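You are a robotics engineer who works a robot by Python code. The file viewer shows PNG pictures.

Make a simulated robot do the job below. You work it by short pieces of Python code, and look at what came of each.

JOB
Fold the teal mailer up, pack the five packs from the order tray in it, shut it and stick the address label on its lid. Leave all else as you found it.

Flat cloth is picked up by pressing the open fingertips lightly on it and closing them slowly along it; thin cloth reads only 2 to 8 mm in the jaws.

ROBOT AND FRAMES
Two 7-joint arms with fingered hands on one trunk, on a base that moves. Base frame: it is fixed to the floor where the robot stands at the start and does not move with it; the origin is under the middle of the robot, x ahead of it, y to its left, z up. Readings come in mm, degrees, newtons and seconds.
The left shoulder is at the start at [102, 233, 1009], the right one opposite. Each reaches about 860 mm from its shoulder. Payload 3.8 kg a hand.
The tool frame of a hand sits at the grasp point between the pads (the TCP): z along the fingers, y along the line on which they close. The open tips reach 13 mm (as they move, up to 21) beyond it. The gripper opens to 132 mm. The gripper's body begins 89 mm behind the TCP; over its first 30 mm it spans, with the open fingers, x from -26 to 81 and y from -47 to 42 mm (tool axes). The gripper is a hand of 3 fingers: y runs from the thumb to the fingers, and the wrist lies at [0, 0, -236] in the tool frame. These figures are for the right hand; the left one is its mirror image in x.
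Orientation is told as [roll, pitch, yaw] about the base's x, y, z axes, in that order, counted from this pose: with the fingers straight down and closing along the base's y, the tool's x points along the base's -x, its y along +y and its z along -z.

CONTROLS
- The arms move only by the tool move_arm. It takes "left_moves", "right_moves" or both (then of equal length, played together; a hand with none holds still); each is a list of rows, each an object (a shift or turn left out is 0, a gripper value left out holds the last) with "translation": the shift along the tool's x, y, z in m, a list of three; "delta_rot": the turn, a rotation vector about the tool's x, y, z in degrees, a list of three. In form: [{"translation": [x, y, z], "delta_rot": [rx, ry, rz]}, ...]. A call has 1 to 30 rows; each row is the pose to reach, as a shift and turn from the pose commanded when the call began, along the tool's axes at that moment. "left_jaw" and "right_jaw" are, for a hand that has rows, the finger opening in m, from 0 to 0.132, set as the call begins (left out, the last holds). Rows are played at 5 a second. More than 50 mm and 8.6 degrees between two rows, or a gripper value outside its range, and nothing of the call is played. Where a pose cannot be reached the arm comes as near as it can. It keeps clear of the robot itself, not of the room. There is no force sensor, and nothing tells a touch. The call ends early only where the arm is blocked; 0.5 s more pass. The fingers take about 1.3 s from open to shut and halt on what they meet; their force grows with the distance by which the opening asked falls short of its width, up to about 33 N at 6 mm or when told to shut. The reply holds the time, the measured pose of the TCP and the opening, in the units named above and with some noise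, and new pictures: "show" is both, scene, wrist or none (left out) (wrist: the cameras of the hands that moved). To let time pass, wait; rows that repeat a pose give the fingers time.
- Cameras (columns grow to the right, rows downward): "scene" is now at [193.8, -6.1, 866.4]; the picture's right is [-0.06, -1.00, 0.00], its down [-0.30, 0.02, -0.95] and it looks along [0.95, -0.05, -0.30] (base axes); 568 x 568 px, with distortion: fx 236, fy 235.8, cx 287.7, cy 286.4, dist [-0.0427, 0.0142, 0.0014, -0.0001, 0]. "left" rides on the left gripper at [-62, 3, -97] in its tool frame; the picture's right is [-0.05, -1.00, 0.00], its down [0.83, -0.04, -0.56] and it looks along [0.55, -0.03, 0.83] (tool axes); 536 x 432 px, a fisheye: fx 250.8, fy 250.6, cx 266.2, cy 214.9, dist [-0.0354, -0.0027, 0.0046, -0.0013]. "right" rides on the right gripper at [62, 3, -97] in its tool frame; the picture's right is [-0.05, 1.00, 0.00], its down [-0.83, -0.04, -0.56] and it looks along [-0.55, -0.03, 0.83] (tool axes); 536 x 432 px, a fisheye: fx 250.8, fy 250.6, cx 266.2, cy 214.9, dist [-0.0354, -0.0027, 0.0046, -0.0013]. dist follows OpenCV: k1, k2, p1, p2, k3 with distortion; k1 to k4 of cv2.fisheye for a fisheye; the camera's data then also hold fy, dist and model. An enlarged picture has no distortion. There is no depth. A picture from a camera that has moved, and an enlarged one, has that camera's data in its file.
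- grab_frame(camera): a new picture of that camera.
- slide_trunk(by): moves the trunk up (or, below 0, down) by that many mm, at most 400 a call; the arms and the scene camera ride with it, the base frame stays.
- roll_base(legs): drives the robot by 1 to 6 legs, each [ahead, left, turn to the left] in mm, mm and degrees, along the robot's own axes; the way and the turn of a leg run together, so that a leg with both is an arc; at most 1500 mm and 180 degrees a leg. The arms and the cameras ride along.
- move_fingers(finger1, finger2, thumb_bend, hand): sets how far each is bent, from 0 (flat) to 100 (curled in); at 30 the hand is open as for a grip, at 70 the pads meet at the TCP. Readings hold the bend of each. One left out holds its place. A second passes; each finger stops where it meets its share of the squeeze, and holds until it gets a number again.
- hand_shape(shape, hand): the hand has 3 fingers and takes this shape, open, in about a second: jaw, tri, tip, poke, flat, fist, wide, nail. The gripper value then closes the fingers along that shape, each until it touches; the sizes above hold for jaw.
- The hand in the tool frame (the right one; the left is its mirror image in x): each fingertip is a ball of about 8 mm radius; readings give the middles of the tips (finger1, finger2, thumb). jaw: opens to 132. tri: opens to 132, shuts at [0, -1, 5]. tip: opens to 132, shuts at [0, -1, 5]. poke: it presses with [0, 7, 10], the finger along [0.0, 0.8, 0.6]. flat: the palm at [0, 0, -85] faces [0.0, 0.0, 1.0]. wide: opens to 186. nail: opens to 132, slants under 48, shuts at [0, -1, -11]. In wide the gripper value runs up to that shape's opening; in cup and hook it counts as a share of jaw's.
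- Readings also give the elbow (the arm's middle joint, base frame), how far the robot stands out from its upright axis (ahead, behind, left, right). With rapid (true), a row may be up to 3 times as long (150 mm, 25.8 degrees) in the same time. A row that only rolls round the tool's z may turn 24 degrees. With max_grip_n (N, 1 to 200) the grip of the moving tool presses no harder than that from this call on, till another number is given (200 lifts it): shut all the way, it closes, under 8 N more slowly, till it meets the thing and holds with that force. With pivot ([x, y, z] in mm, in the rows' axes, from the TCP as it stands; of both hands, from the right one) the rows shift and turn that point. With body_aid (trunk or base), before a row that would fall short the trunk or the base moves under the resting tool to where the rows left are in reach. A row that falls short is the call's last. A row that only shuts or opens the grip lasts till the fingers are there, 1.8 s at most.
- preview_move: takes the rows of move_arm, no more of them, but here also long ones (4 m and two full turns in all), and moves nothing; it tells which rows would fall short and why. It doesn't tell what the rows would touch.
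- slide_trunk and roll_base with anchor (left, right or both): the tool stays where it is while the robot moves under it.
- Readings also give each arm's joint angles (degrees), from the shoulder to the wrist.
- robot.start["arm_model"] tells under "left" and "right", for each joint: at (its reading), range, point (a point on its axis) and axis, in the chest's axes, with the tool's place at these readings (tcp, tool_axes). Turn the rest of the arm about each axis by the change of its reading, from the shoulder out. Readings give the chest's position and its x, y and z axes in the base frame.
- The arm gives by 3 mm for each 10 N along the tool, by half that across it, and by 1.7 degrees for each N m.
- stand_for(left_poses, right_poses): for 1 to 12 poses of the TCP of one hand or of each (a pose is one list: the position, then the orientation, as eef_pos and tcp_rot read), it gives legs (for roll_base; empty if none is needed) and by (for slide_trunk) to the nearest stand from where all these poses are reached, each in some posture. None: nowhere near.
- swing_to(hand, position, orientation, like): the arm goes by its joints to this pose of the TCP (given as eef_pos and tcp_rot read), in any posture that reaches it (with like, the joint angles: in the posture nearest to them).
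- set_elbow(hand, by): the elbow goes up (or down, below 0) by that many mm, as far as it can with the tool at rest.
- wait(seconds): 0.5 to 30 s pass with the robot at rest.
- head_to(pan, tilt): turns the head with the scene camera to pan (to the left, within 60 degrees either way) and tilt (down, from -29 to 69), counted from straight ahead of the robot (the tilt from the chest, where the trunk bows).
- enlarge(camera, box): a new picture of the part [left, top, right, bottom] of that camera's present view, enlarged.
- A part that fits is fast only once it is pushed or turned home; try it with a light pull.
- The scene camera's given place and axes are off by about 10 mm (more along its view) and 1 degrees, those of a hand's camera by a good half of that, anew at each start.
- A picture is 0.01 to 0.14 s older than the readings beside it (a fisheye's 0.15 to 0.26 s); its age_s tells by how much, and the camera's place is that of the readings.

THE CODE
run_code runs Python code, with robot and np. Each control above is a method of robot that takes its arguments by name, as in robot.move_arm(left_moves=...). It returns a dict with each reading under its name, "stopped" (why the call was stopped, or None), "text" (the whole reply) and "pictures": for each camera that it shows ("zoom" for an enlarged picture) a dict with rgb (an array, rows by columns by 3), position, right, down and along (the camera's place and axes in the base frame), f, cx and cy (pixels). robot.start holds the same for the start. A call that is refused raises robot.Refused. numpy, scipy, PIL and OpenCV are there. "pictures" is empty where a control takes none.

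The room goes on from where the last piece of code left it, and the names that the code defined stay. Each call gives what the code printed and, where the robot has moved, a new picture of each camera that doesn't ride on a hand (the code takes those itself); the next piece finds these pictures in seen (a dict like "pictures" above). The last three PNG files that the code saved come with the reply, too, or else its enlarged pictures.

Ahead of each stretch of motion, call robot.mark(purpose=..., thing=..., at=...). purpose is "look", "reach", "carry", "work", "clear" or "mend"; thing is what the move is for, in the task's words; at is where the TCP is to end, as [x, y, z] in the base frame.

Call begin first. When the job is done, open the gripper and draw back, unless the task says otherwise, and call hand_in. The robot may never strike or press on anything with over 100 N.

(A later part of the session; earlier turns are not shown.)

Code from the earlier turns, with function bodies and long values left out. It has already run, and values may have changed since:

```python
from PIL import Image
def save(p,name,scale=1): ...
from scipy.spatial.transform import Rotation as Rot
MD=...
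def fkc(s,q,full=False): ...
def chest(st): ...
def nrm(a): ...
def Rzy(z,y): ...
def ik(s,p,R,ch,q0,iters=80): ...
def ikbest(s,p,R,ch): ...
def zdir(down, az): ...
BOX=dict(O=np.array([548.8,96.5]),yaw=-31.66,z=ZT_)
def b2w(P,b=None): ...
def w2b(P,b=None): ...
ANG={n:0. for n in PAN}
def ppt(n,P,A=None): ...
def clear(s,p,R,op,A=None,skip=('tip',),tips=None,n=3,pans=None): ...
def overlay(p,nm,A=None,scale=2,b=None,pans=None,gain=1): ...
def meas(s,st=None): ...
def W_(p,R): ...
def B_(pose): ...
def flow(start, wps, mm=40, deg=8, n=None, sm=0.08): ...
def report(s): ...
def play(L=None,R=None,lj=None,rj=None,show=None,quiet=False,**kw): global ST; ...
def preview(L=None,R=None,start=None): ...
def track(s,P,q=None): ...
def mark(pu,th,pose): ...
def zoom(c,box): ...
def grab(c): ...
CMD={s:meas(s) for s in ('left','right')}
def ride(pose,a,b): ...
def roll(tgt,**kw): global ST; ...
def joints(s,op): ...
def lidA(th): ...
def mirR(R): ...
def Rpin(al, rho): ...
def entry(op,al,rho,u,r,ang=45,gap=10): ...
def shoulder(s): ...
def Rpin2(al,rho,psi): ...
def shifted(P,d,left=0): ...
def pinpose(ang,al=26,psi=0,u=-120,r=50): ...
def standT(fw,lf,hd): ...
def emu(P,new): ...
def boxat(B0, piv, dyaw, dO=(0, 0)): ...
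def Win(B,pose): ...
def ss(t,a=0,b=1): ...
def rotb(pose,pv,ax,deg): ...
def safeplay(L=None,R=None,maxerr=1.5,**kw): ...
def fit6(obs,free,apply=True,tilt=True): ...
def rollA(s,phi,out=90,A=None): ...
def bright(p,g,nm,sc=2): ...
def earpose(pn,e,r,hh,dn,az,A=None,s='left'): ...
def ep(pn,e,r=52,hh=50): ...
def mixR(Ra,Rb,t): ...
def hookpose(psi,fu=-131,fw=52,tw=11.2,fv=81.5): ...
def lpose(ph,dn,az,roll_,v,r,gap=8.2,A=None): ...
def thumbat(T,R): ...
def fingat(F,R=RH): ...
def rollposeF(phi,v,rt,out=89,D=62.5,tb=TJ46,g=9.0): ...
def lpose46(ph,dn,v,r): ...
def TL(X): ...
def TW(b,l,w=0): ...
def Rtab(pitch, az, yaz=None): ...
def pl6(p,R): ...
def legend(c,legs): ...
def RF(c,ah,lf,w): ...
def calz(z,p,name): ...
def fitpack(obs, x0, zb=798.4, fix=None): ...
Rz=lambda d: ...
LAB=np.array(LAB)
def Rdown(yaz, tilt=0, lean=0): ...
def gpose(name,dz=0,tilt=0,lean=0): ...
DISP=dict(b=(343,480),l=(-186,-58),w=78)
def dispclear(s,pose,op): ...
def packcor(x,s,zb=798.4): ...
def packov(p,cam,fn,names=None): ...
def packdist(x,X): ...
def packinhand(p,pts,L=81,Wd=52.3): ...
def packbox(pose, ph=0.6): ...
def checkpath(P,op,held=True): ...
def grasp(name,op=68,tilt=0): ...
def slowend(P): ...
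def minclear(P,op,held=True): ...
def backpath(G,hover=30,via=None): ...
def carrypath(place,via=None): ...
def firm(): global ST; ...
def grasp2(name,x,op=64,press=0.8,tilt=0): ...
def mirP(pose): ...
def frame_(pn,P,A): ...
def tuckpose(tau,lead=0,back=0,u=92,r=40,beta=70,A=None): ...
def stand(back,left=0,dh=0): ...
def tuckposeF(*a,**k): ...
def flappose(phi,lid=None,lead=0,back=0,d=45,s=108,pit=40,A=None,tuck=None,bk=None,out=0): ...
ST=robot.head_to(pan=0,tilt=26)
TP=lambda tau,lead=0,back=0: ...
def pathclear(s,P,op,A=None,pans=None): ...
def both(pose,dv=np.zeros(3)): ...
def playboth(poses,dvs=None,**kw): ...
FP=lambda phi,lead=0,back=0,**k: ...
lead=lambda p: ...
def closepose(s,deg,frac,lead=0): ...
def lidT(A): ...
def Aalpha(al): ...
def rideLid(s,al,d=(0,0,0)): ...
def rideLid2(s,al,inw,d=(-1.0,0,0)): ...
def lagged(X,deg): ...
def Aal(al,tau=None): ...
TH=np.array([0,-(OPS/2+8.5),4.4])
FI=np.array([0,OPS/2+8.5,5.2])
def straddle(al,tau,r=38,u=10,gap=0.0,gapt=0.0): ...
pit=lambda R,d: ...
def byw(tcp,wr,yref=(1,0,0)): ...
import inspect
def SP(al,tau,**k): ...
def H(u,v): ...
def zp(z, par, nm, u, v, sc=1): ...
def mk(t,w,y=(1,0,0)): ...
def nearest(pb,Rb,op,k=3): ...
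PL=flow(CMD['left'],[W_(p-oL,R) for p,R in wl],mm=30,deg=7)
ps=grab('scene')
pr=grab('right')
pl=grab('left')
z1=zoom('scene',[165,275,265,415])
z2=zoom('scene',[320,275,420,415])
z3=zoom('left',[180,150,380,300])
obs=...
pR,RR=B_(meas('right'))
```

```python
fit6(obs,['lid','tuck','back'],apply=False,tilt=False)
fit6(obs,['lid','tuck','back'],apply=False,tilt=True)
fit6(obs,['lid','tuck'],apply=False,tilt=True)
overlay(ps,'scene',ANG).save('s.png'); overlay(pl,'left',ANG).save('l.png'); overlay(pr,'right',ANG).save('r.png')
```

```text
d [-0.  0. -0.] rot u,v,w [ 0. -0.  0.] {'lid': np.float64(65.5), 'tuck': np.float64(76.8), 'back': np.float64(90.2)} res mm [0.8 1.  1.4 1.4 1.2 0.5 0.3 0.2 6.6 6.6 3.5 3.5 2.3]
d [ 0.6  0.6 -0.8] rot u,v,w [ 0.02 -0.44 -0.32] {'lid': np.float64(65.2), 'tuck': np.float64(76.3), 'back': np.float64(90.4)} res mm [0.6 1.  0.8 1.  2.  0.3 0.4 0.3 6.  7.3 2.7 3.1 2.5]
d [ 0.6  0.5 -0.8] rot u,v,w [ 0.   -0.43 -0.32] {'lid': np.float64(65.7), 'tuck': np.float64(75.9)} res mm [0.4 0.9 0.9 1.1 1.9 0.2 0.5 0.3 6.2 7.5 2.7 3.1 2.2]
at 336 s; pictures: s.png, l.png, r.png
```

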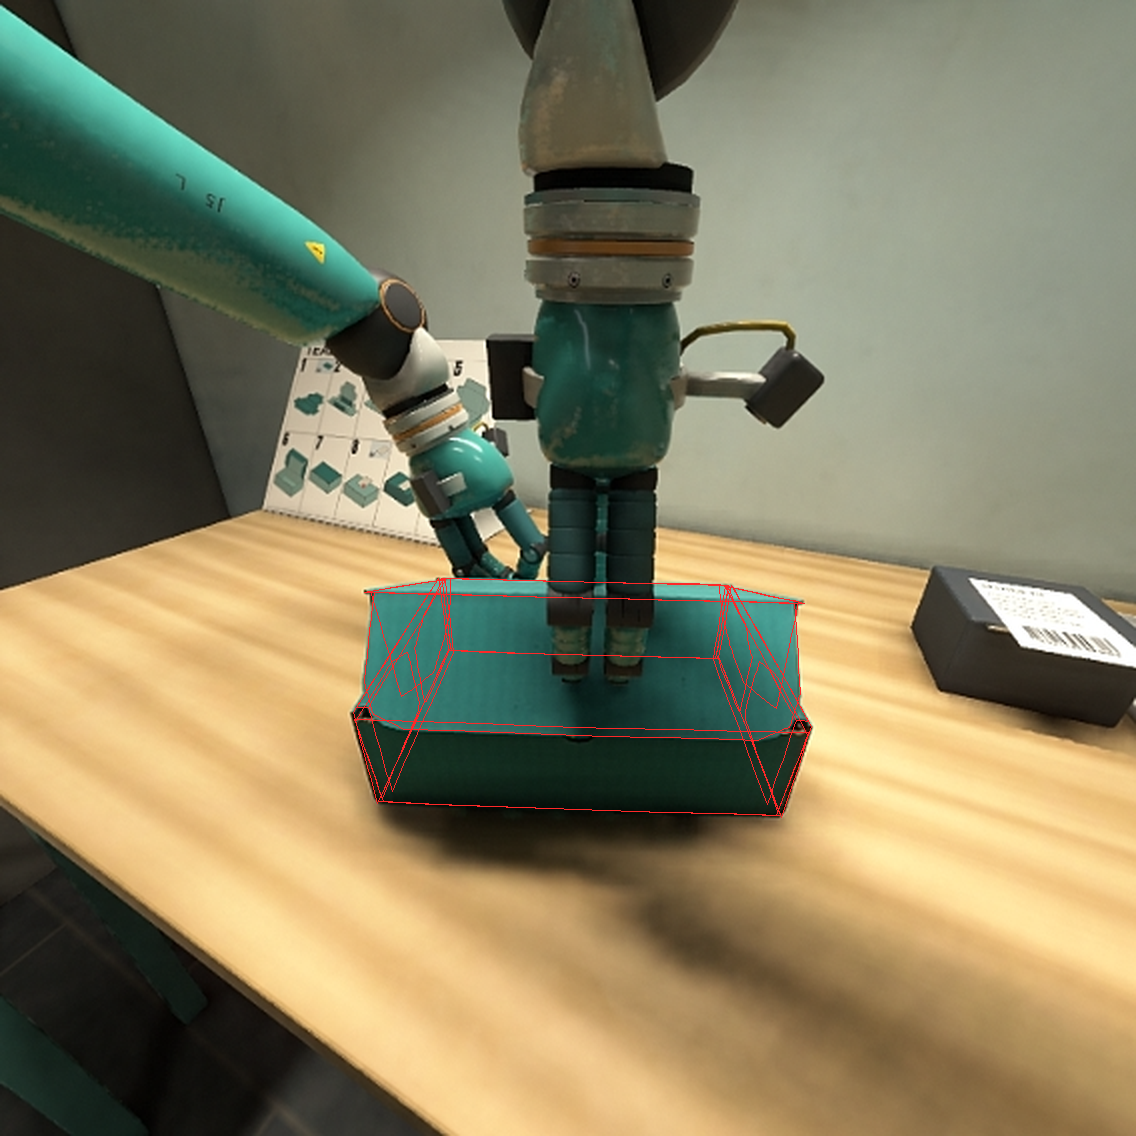

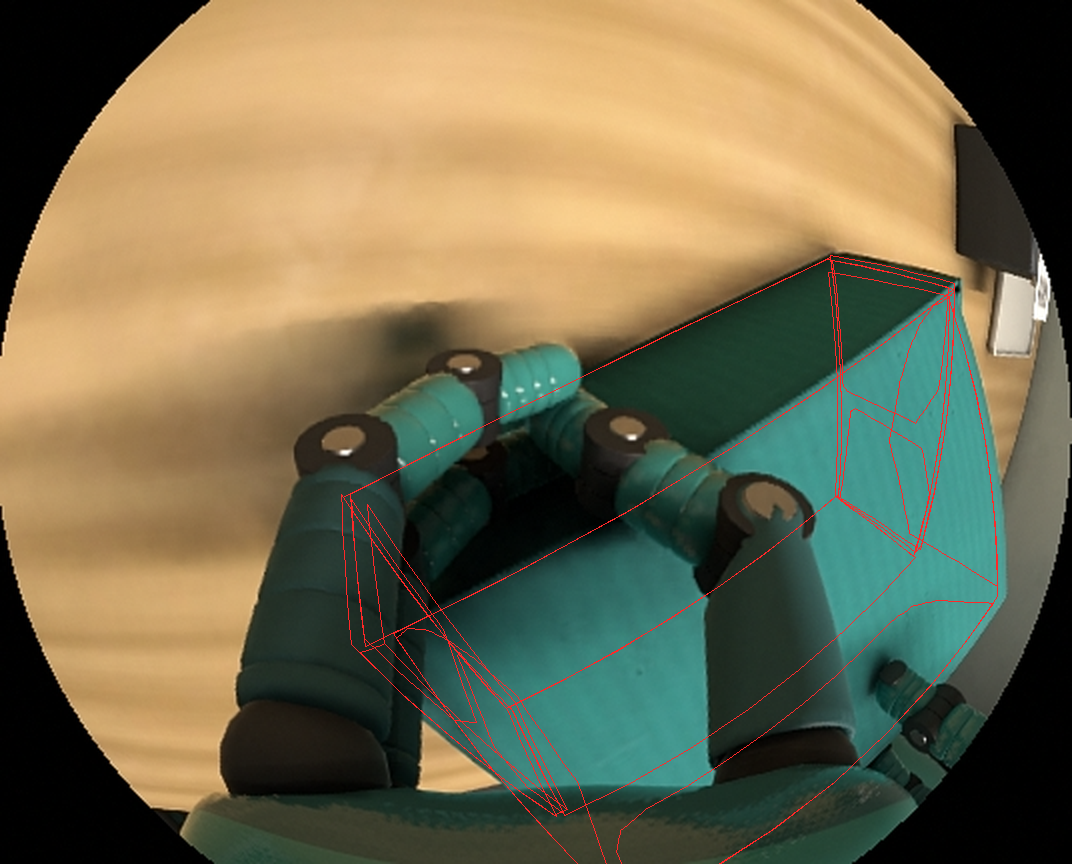

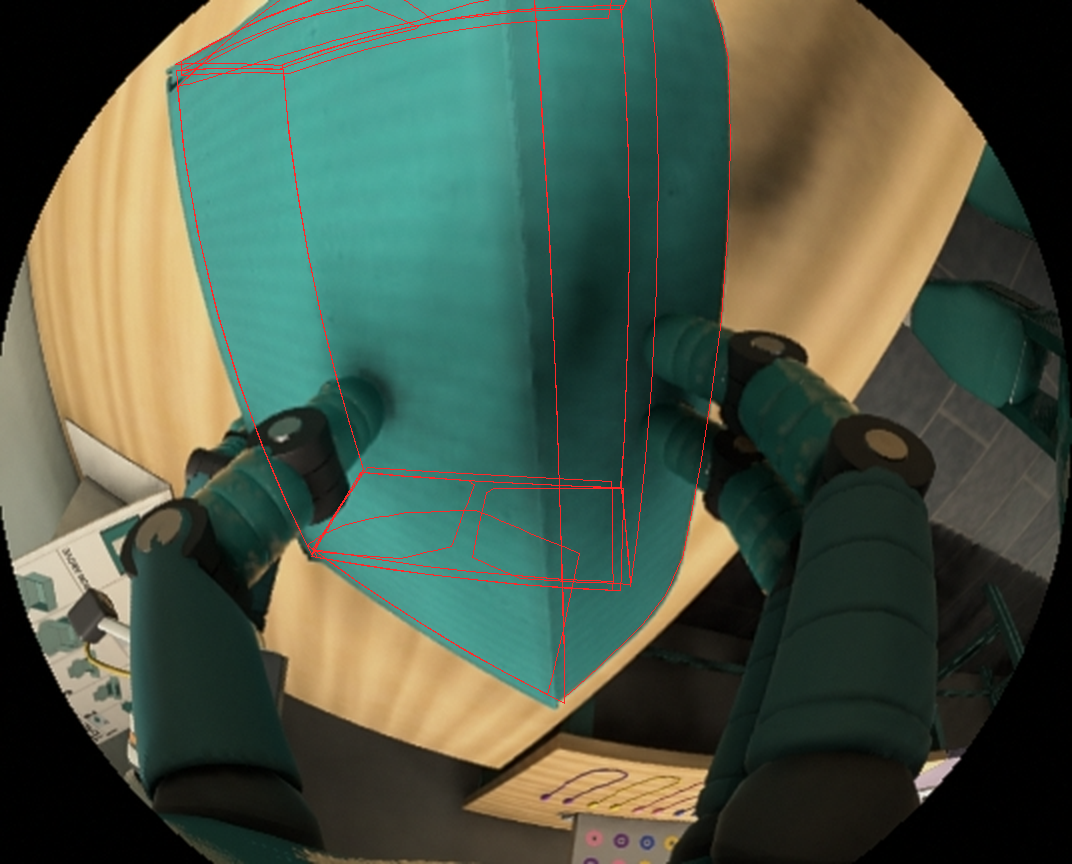

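```python
oR=np.array([0.8,3.5,1.6])
print(straddle(24.3,76.5,r=33,u=7.5,gapt=4.2)[0][0], B_(meas('right'))[0], straddle(24.3,76.5,r=33,u=7.5,gapt=4.2)[0][1][:,2],B_(meas('right'))[1][:,2])
kw=dict(r=33,u=7.5,gapt=4.5)
wps=[SP(26.5,87,**kw),SP(28,99,**kw),SP(27.5,109,**kw)]
for w in wps: print(B_(w)[0].round(1),B_(w)[1][:,2].round(2))
P=flow(CMD['right'],wps,mm=4,deg=3); print(len(P))
preview(R=P)
```

```text
[  7.5         25.95561291 134.97699607] [  7.51139963  27.55982595 137.2       ] [ 0.          0.1934179  -0.98111646] [-0.00245732  0.15470048 -0.98795836]
[  6.7  28.1 135.5] [-0.    0.2  -0.98]
[  6.7  34.9 135.2] [ 0.    0.2  -0.98]
[  6.7  39.5 131.3] [-0.    0.22 -0.98]
5
every row is in reach
right fingertips at the last pose, as now bent (base frame): [[614.0, -58.0, 914.0], [613.0, -34.0, 914.0], [687.0, -44.0, 932.0]]
at 336 s; pictures: scene
```

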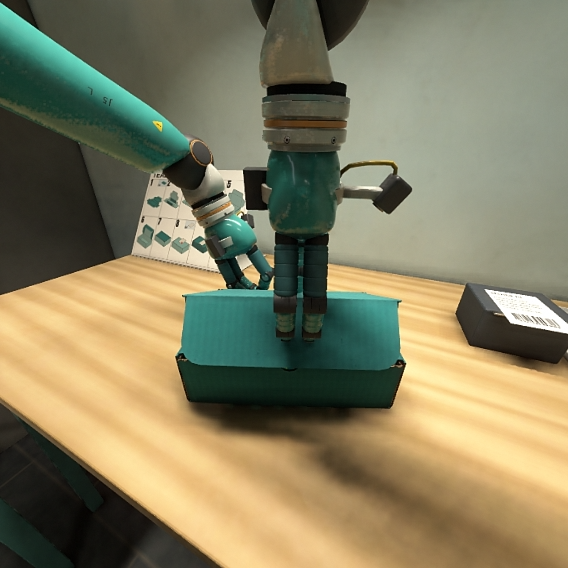

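```python
mark('work','tuck flap of the teal mailer',wps[-1])
play(R=P); report('left')
ps=grab('scene'); pr=grab('right'); pl=grab('left')
A=Aal(27.5,109)
overlay(ps,'scene',A).save('s.png')
z1=zoom('scene',[165,275,265,415]); z2=zoom('scene',[320,275,420,415])
Image.fromarray(np.clip(np.hstack([z1['rgb'],z2['rgb']])*1.8,0,255).astype(np.uint8)).save('a.png')
overlay(pr,'right',A).save('r.png')
```

```text
right tcp [  9.1  41.3 133.3] off [2.4 1.8 2. ] rot off [-0.2 -0.1  0.1] grip 58.7 q [137, 23, -132, 103, -63, 34, 83] tips [[21.0, 5.1, 120.2], [-3.1, 5.1, 120.1], [9.3, 79.3, 137.2]]
  left tcp [-56.5 180.9  60.1] off [0.1 5.1 3.6] rot off [ 0.1 -0.3  0.1] grip 0.0 q [96, 36, -104, 61, -50, 49, -85] tips [[-53.1, 192.9, 59.3], [-59.3, 170.9, 54.0], [-53.8, 180.6, 59.7]]
at 337 s; pictures: scene, s.png, a.png, r.png
```

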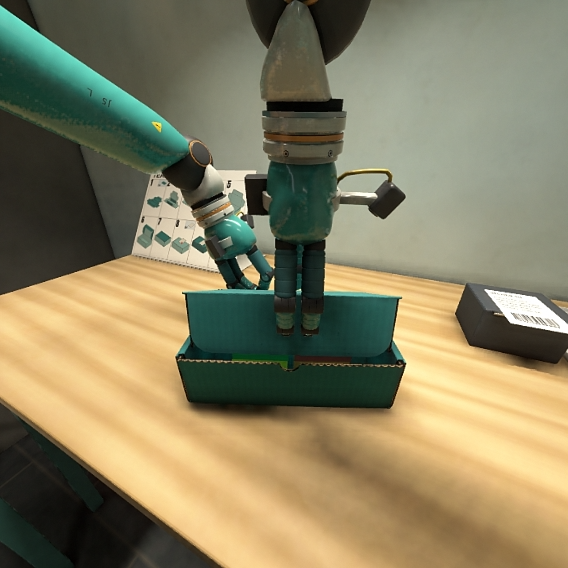

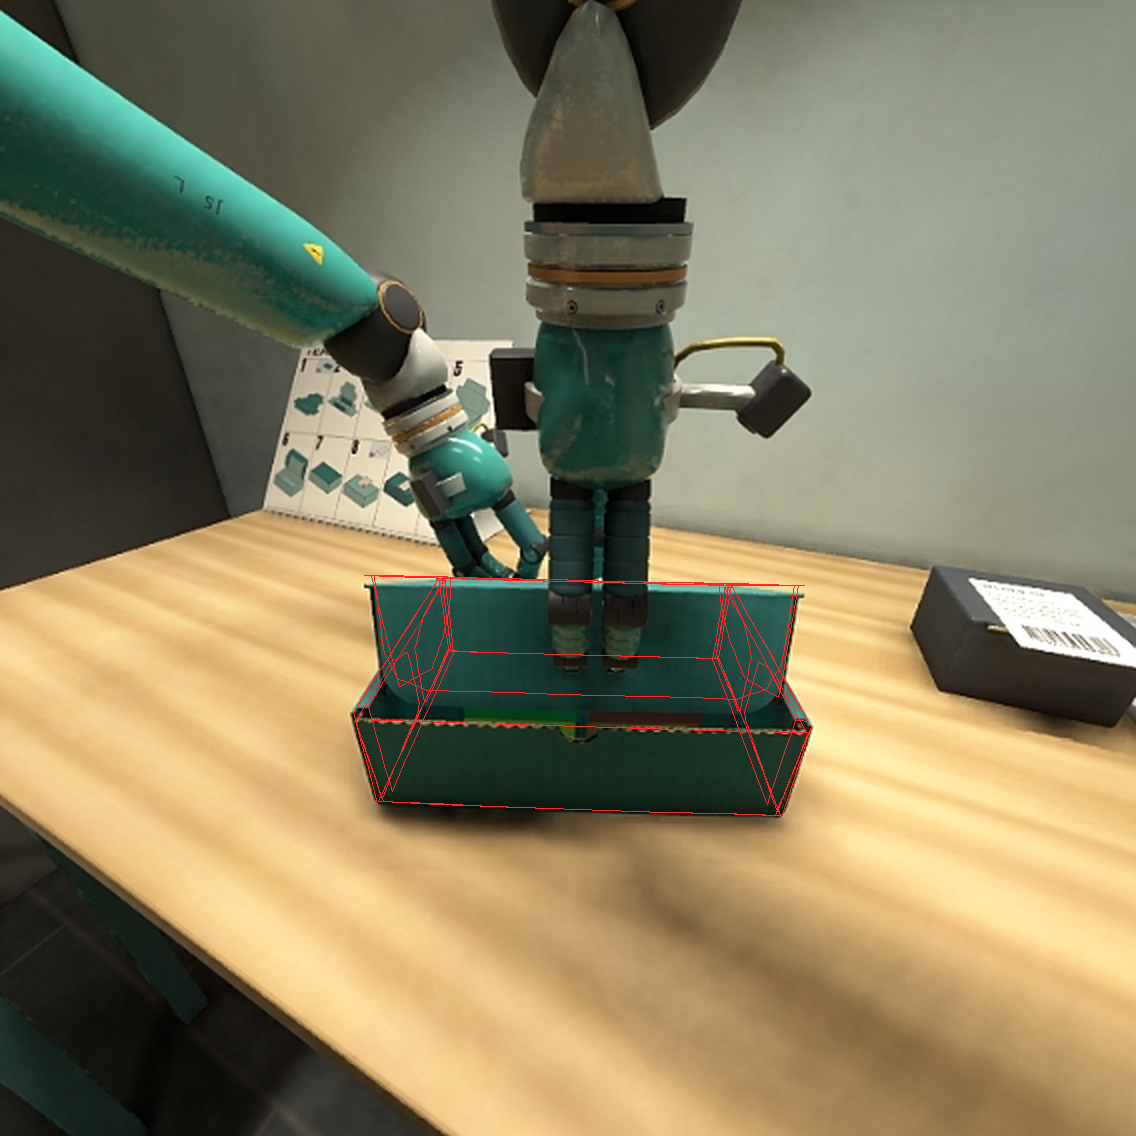

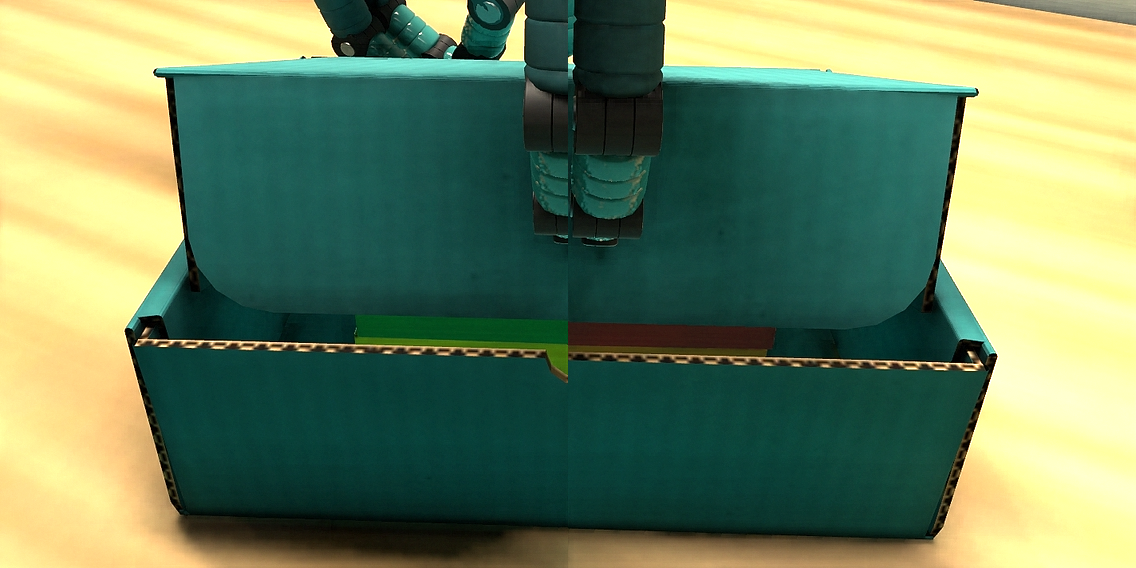

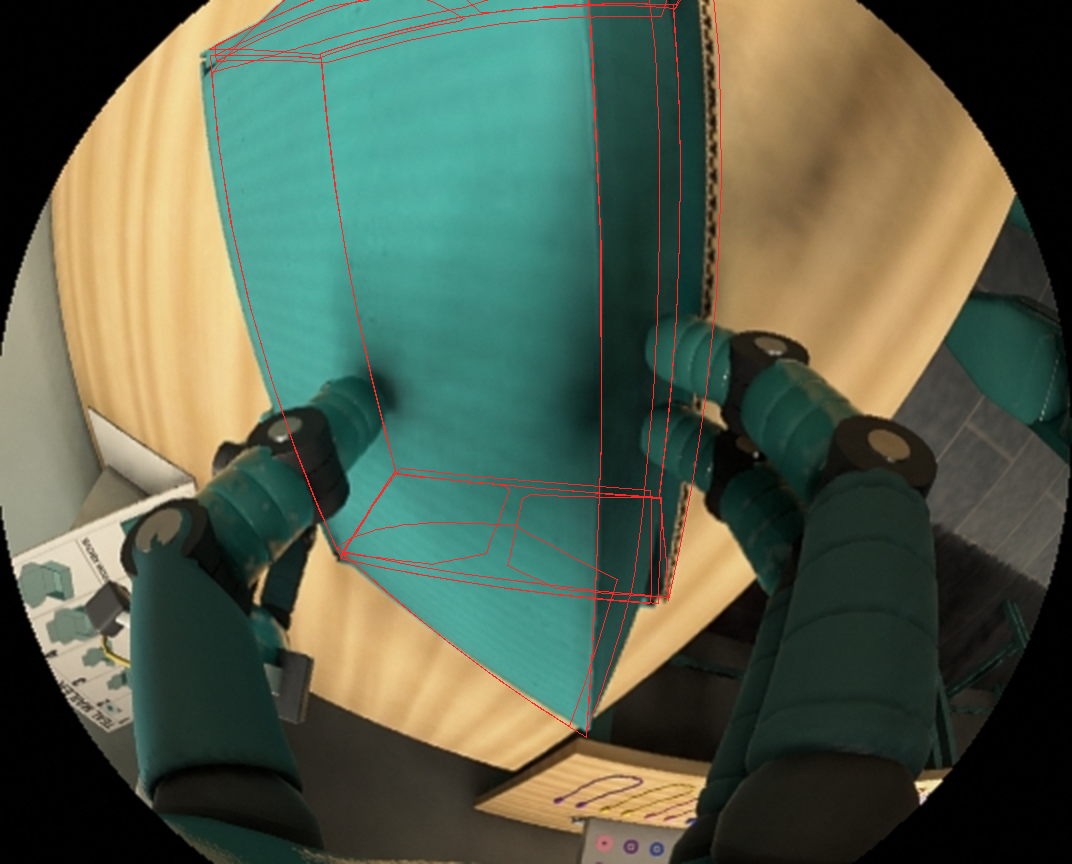

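```python
obs=[(ps,'scene','lid',(-115.5,399,0),zp(z1,ps,'scene',155,70)),(ps,'scene','lid',(115.5,399,0),zp(z2,ps,'scene',408,90)),
     (ps,'scene','front',(-123.5,-75.5,0),zp(z1,ps,'scene',135,346)),(ps,'scene','front',(123.5,-75.5,0),zp(z2,ps,'scene',416,371)),
     (ps,'scene','base',(-126.5,0,0),zp(z1,ps,'scene',179,514)),(ps,'scene','base',(126.5,0,0),zp(z2,ps,'scene',365,539)),
     (ps,'scene','tuck',(-88,467.5,0),zp(z1,ps,'scene',273,312)),(ps,'scene','tuck',(88,467.5,0),zp(z2,ps,'scene',278,329)),
     (pr,'right','lid',(-115.5,399,0),H(586,733)),(pr,'right','lid',(115.5,239.5,0),H(203,70))]
ANG.update(tuck=103)
fit6(obs,['lid','tuck'],apply=True,tilt=False)
for pn,P_ in [('tuck',(0,467.5,0)),('tuck',(0,467.5,3)),('front',(0,-75.5,3)),('lid',(0,399,0))]:
    print(pn,P_,ppt(pn,np.array(P_,float)).round(1))
report('right')
pR,RR=B_(meas('right')); print(clear('right',pR,RR,58.7,ANG,skip=(),n=4))
```

```text
d [ 0.1  0.1 -0. ] rot u,v,w [ 0. -0. -0.] {'lid': np.float64(64.6), 'tuck': np.float64(103.6)} res mm [1.  1.  1.4 1.8 1.6 0.6 0.4 0.2 3.2 2.6]
tuck (0, 467.5, 0) [ 0.   3.5 79.5]
tuck (0, 467.5, 3) [ 0.   6.4 78.9]
front (0, -75.5, 3) [ 0.  -4.7 76.9]
lid (0, 399, 0) [  0.   19.5 147.7]
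  right tcp [  9.   41.3 133.3] off [2.4 1.8 2. ] rot off [-0.2 -0.1  0.1] grip 58.7 q [137, 23, -132, 103, -63, 34, 83] tips [[20.9, 5.0, 120.2], [-3.2, 5.0, 120.1], [9.3, 79.2, 137.2]]
[(-2.6, 'tuck', 'f1tip'), (6.2, 'lid', 'thtip'), (35.7, 'front', 'f2tip'), (84.4, 'flR', 'cam')]
at 337 s; pictures: none, as the robot has not moved
```

```python
oR=np.array([1.5,2.5,2.0])
def THp(al,s,th,gapt=4.2,u=8.5):
    A=Aal(al); T=ppt('lid',np.array([u,239.5+s,-8.0-gapt]),A); t=np.radians(th)
    y=np.array([0,-np.cos(t),np.sin(t)]); x=np.array([1.,0,0]); R=np.c_[x,y,np.cross(x,y)]
    return W_(T-R@TH-oR,R)
for a_ in [(25.4,103.6,6.2),(23,106,5),(20,104.5,4),(17.5,102,3.8)]:
    (p,R),s,_=straddle(a_[0],a_[1],r=30,gap=-2.6,gapt=a_[2],u=8.5); print(a_,p.round(1),R[:,2].round(2),s,(p+R@FI).round(1))
kw=dict(r=30,gap=-2.6,u=8.5)
wps=[SP(23,106,gapt=5,**kw),SP(20,104.5,gapt=4,**kw),SP(17.5,102,gapt=3.8,**kw),THp(14,96,-6),THp(8,96,4),THp(2,96,9),THp(-1,96,10)]
P=flow(CMD['right'],wps,mm=5,deg=3.5); print(len(P))
for p in P:
    pb,Rb=B_(p); pb=pb+oR; print((pb+Rb@TH).round(1),(pb+Rb@FI).round(1))
preview(R=P)
```

```text
(25.4, 103.6, 6.2) [  8.5  41.6 131.1] [ 0.    0.22 -0.97] 100.25 [  8.5   6.2 117.7]
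(23, 106, 5) [  8.5  41.  124.8] [ 0.    0.24 -0.97] 98.0 [  8.5   5.9 110.6]
(20, 104.5, 4) [  8.5  38.3 118. ] [ 0.    0.28 -0.96] 98.0 [  8.5   3.7 102.6]
(17.5, 102, 3.8) [  8.5  35.4 112.8] [ 0.    0.32 -0.95] 99.25 [ 8.5  1.5 96. ]
13
[  8.3  78.9 133. ] [  8.3   6.1 114.8]
[  8.5  77.8 129. ] [  8.5   5.4 109.5]
[  8.5  76.1 125.4] [  8.5   4.1 104.3]
[  8.5  73.8 122.1] [ 8.5  2.4 99.2]
[  8.5  72.8 118.7] [ 8.5  0.4 98.9]
[  8.5  73.  117.1] [  8.5  -0.3 101.6]
[  8.5  73.1 115.4] [  8.5  -1.  104.1]
[  8.5  72.7 113.1] [  8.5  -2.  106.1]
[  8.5  71.8 110.1] [  8.5  -3.2 107.5]
[  8.5  70.6 106.7] [  8.5  -4.4 108.5]
[  8.5  69.3 102.1] [  8.5  -5.5 108.1]
[ 8.5 67.8 95.8] [  8.5  -6.5 105.8]
[ 8.5 66.8 90. ] [  8.5  -7.2 102.3]
every row is in reach
right fingertips at the last pose, as now bent (base frame): [[600.0, -59.0, 897.0], [599.0, -35.0, 897.0], [675.0, -45.0, 885.0]]
at 337 s; pictures: scene
```

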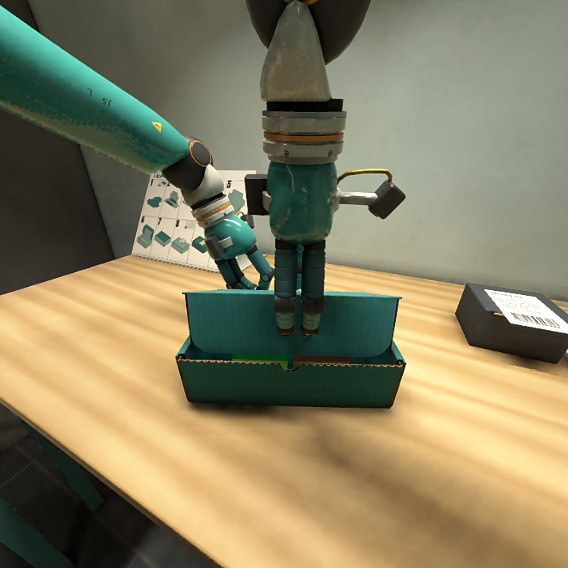

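```python
mark('work','lid of the teal mailer',P[-1])
play(R=P); report('left')
ps=grab('scene'); pr=grab('right'); pl=grab('left')
A=Aal(0,84)
overlay(ps,'scene',A).save('s.png')
z1=zoom('scene',[165,275,295,415]); z2=zoom('scene',[290,275,420,415])
Image.fromarray(np.clip(np.hstack([z1['rgb'],z2['rgb']])*1.8,0,255).astype(np.uint8)).save('a.png')
overlay(pr,'right',A).save('r.png')
```

```text
right tcp [  8.2  35.1 100.5] off [1.2 7.  1.6] rot off [ 0.4  0.1 -0. ] grip 55.4 q [118, 27, -117, 83, -50, 59, 60] tips [[20.9, -2.5, 100.1], [-3.7, -1.1, 101.5], [7.9, 71.4, 90.1]]
  left tcp [-57.1 180.5  59.5] off [-0.5  4.7  3. ] rot off [ 0.2 -0.1 -0. ] grip 0.0 q [97, 37, -104, 62, -50, 48, -84] tips [[-53.7, 192.4, 58.7], [-60.0, 170.5, 53.4], [-54.4, 180.2, 59.1]]
at 340 s; pictures: scene, s.png, a.png, r.png
```

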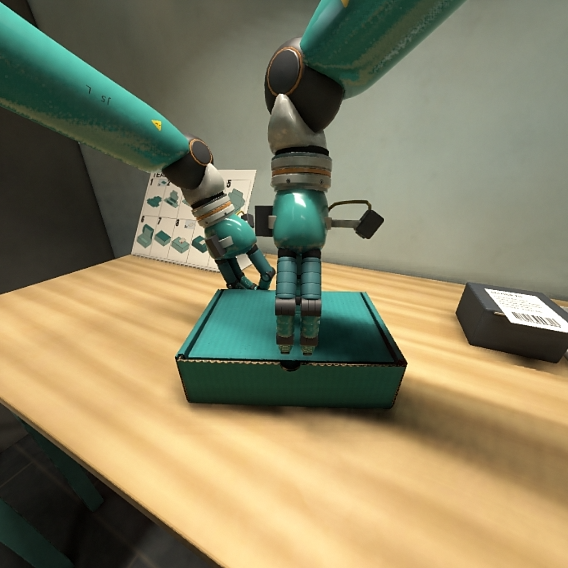

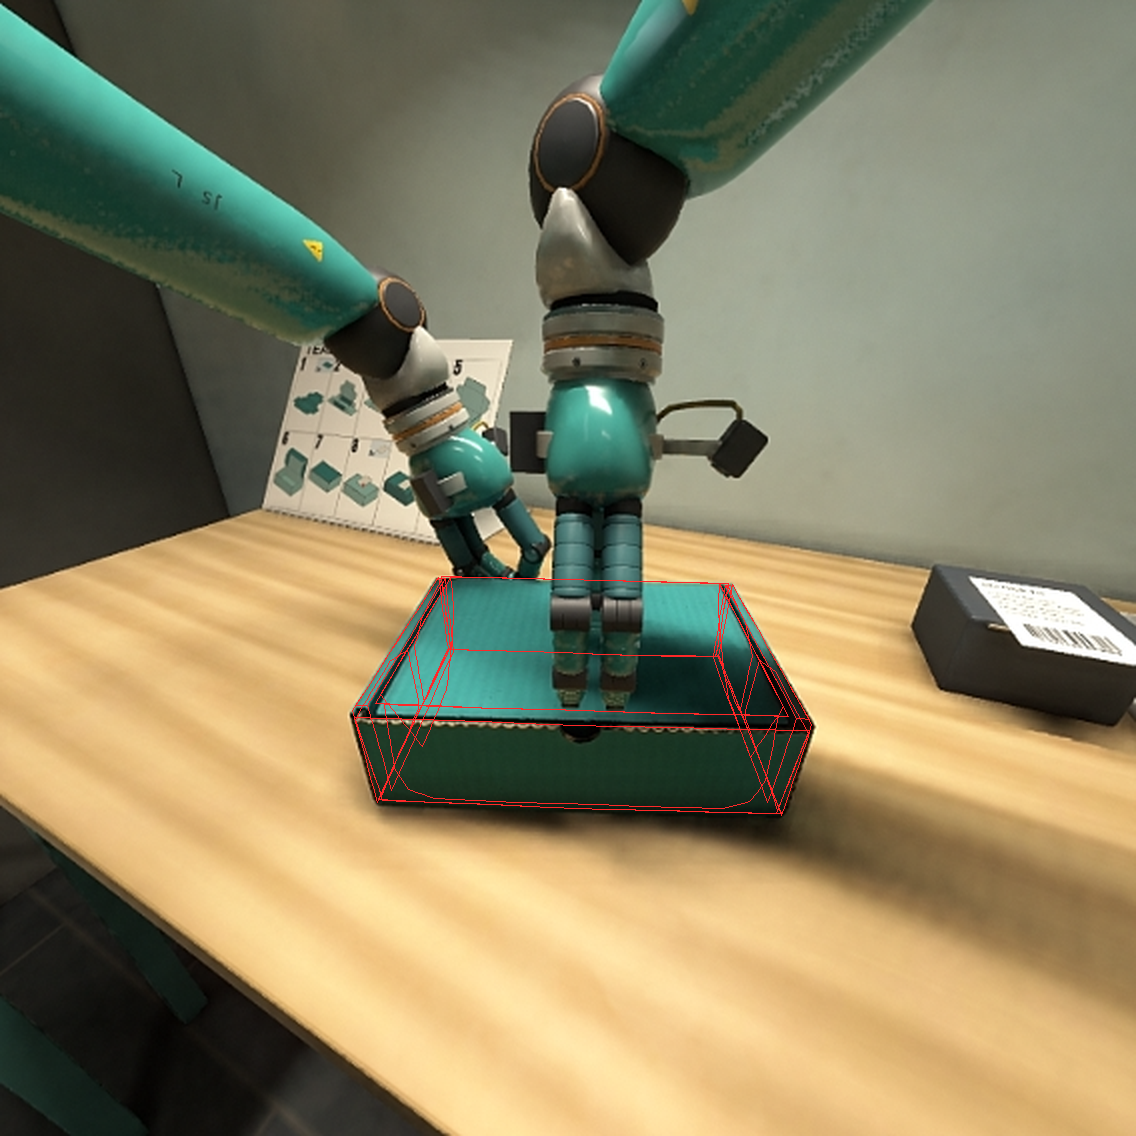

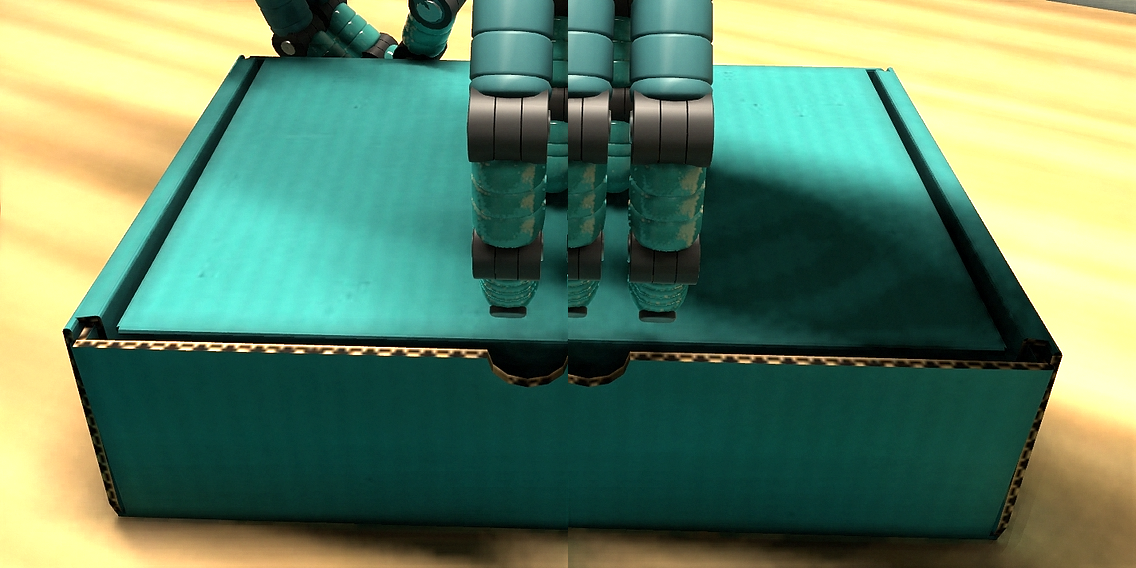

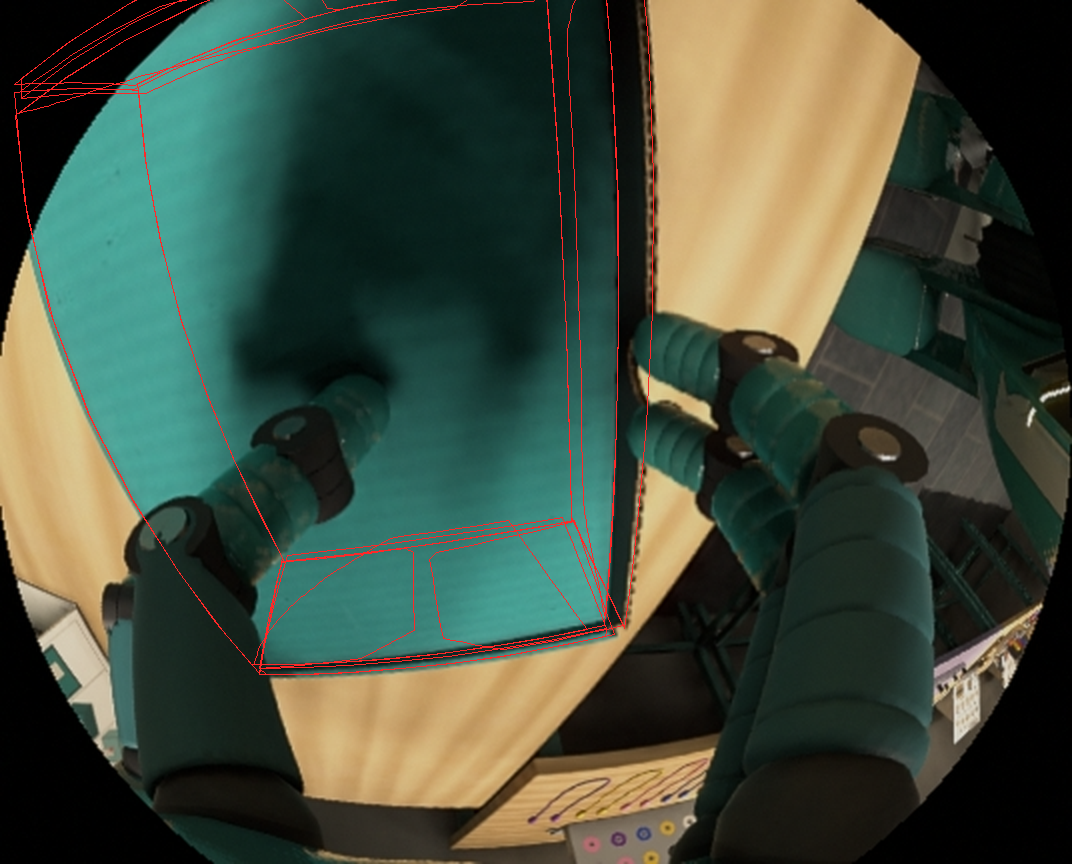

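```python
z1=zoom('scene',[165,215,205,260]); z2=zoom('scene',[450,275,568,370])
save(z1,'a.png',1.5); save(z2,'b.png',2)
print(np.round(w2b(np.array(LAB)),1) if np.array(LAB).shape[1]==3 else LAB)
print(DISP, TL(b2w(np.array([0,81.5,0.]))), BOX, ST.get('base'), [k for k in ST])
```

```text
[[352.9 193.4  76.8]
 [425.2 168.   76.3]
 [386.5  61.   74.5]
 [314.2  87.   74.8]]
{'b': (343, 480), 'l': (-186, -58), 'w': 78} [220.7 203.9] {'O': array([605.60420514, -39.42841098]), 'yaw': np.float64(1.6253023732801768), 'z': 796.4} None ['stopped', 'text', 't', 'left_eef_pos', 'left_tcp_rot', 'left_grip_width', 'left_shape', 'left_bend', 'left_fingertips', 'left_joint angles', 'left_elbow', 'right_eef_pos', 'right_tcp_rot', 'right_grip_width', 'right_shape', 'right_bend', 'right_fingertips', 'right_joint angles', 'right_elbow', "right joints allow a turn about the tool's z of", 'trunk travel left (down, up)', 'robot x, y, heading', 'stands out', 'chest position', 'chest axes', 'head pan, tilt', 'pictures']
at 340 s; pictures: a.png, b.png
```

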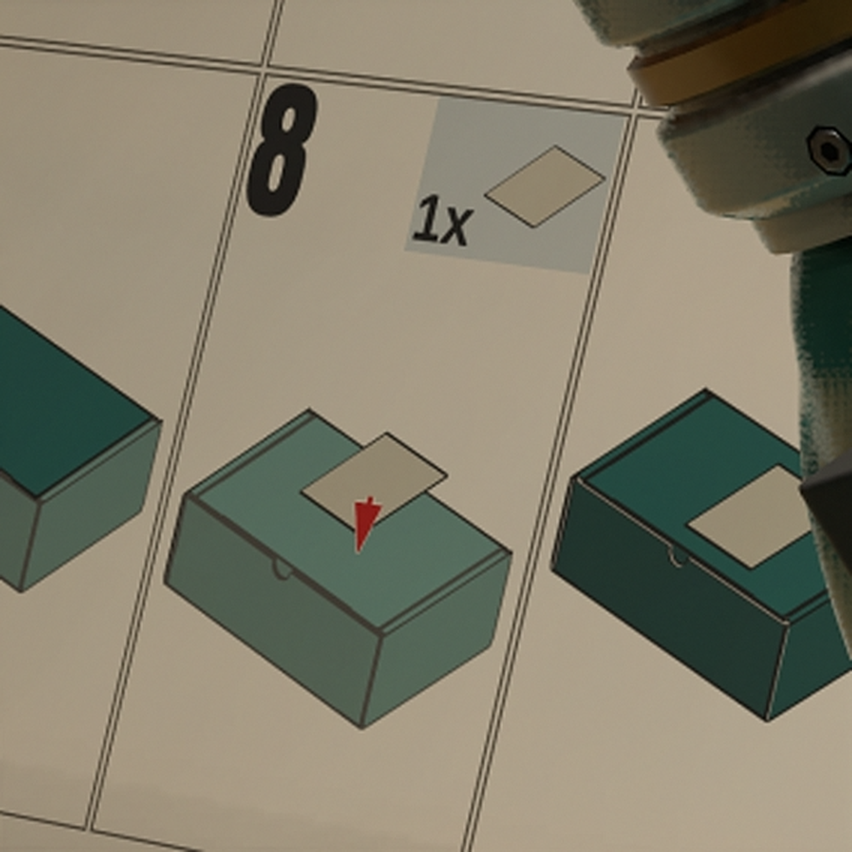

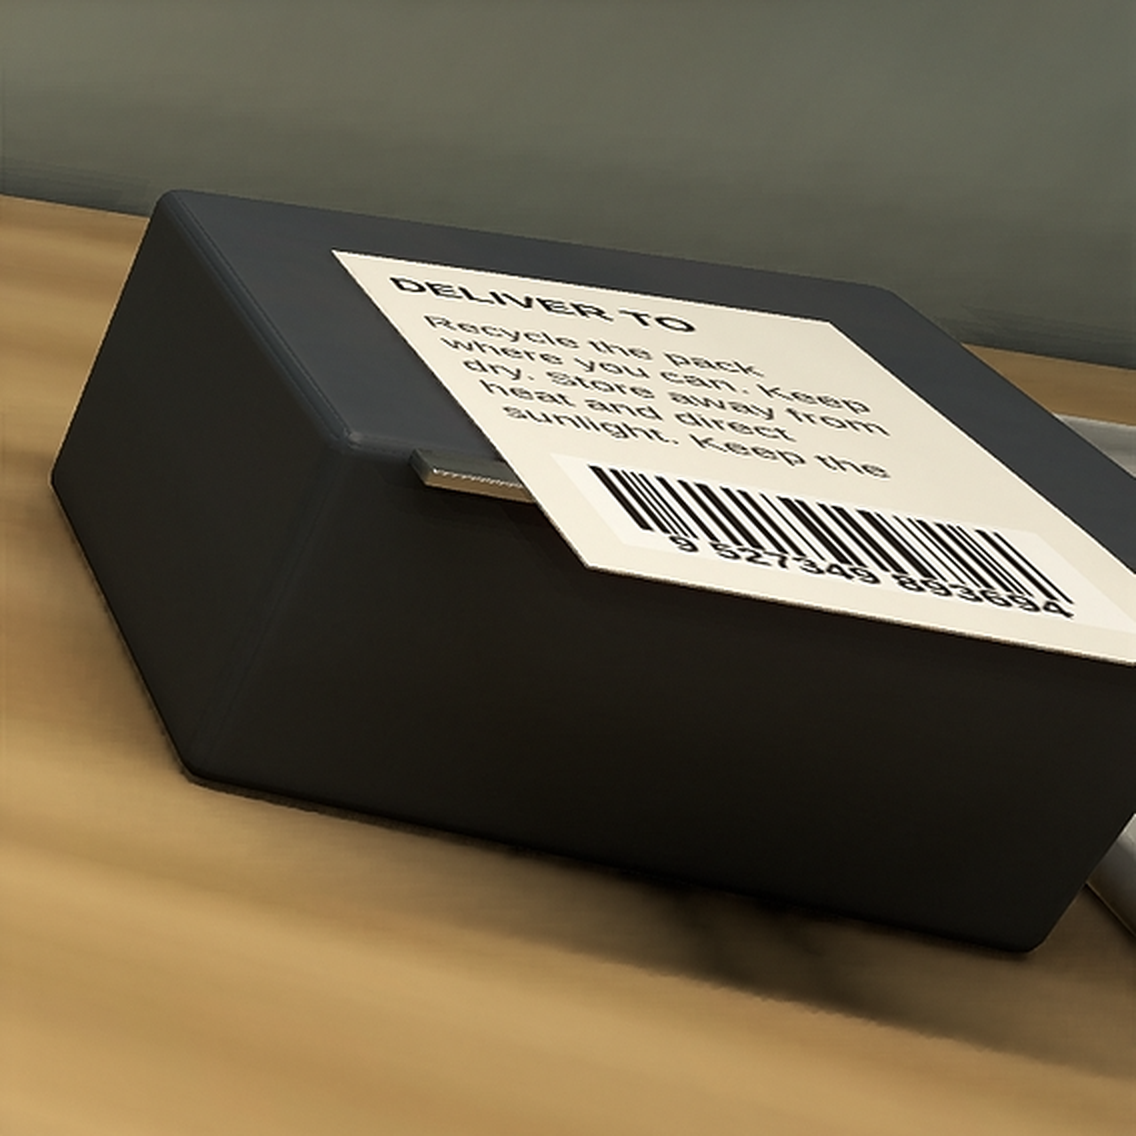

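```python
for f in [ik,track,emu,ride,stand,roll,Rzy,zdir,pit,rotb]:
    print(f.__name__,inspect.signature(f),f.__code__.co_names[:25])
print(ST['robot x, y, heading'],ST['stands out'],ST['trunk travel left (down, up)'],w2b(np.array(ST['right_elbow'])),w2b(np.array(ST['left_elbow'])),ST["right joints allow a turn about the tool's z of"])
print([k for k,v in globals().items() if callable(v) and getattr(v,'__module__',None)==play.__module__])
```

```text
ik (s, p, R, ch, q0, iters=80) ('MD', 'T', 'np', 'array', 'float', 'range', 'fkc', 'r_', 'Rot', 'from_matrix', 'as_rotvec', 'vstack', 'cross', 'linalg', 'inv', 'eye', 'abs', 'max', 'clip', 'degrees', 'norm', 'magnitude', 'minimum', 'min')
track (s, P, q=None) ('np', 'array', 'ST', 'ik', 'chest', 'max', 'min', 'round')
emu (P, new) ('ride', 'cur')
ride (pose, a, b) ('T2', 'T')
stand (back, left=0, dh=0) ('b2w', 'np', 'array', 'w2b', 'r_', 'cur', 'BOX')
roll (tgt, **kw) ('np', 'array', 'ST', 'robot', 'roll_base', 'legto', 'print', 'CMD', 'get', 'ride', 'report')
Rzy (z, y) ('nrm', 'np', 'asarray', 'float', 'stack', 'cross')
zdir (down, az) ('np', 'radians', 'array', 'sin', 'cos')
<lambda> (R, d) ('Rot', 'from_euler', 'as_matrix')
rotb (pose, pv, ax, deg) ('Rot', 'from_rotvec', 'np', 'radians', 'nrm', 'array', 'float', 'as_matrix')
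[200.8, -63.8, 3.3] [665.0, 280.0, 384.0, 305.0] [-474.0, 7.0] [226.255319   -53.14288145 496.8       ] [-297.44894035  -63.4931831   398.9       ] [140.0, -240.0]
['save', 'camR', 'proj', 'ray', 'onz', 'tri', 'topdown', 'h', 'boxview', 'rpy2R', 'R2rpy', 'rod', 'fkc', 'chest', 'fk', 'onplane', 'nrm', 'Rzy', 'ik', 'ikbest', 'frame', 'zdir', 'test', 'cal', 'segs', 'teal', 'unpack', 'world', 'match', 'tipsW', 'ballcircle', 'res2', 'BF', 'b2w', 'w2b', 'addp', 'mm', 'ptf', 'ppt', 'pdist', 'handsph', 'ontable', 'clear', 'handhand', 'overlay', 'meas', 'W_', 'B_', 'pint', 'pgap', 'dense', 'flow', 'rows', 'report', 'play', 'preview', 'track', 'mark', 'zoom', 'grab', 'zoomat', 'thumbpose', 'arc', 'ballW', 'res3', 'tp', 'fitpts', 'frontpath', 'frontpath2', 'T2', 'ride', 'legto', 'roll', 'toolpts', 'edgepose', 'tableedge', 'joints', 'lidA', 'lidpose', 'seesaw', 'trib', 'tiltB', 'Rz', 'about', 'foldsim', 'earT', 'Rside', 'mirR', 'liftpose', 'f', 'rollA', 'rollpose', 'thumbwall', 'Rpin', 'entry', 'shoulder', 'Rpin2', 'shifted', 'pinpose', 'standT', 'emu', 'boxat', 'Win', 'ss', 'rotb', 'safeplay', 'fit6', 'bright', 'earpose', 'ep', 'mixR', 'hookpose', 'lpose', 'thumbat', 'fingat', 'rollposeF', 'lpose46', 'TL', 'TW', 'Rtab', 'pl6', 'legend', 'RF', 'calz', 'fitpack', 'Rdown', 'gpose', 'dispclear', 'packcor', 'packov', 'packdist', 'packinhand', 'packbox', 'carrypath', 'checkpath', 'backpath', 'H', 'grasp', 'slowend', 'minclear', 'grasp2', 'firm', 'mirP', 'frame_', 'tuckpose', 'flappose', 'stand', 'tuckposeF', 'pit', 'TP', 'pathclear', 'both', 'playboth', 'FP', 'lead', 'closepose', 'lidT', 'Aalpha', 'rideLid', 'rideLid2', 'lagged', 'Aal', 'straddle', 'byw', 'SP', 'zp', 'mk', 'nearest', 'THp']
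at 340 s; pictures: none, as the robot has not moved
```

```python
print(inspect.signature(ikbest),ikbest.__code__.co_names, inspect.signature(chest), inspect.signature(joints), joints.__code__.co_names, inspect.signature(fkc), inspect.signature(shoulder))
cur=np.array(ST['robot x, y, heading'],float)
LB=w2b(np.array(LAB)); ne=(LB[2]+LB[3])/2; ax=nrm((LB[0]+LB[1])/2-ne); ax[2]=0; ax=nrm(ax); print(ne,ax)
def rz(d): return Rot.from_euler('z',d,degrees=True).as_matrix()
def rx(d): return Rot.from_euler('x',d,degrees=True).as_matrix()
def labposes(up,yaw,pitch0=0,phi=17):
    Rl=np.c_[np.cross(ax,[0,0,1.]),ax,[0,0,1.]]   # label frame: right, along, up
    Rh=rz(yaw)@rx(-pitch0)@Rzy((0,1,0),(0,0,up))
    ph=np.array([0,9.,0])-Rh[:,2]*5
    pick=(ne+Rl@ph,Rl@Rh)
    Rp=rx(-phi); far=np.array([0,83+56.7,80.]); o=far-Rp@np.array([0,113.5,0])
    return pick,(o+Rp@ph,Rp@Rh)
print(ikbest('right',*W_(*labposes(1,0)[0]),chest()))
```

```text
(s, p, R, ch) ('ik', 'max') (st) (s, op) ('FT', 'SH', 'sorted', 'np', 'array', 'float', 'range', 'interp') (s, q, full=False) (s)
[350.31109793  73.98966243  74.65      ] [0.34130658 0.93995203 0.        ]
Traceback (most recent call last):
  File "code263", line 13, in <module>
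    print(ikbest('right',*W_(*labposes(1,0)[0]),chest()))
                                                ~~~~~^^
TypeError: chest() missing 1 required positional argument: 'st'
at 340 s; pictures: none, as the robot has not moved
```

```python
ch=chest(ST); print(ch)
print(ikbest('right',*W_(*labposes(1,0)[0]),ch))
print(MD['right'].keys() if hasattr(MD['right'],'keys') else type(MD['right']))
r=ik('right',*CMD['right'],ch,np.array(ST['right_joint angles'],float)); print(r)
o=fkc('right',r[0],full=True); print([np.shape(x) for x in o])
```

```text
(array([ 193.2,  -64.5, 1176.4]), array([[ 0.9851, -0.0561,  0.1628],
       [ 0.0554,  0.9984,  0.0091],
       [-0.1631,  0.    ,  0.9866]]))
(array([ 16.83232252,  54.86789938, -51.07742383, 114.98627605,
       -54.7876319 , -78.13600423, 105.59870484]), np.float64(1.919160711368529e-13), np.float64(29.01372395105291))
dict_keys(['at', 'pt', 'ax', 'tcp', 'T', 'rg'])
(array([102.42328907,  31.75225003, -94.05103149,  84.47332508,
       -71.08766574,  74.19042802,  70.06297245]), np.float64(3.4821468976671597e-13), np.float64(40.80957198096566))
[(3,), (3, 3), (7, 3), (7, 3)]
at 340 s; pictures: none, as the robot has not moved
```

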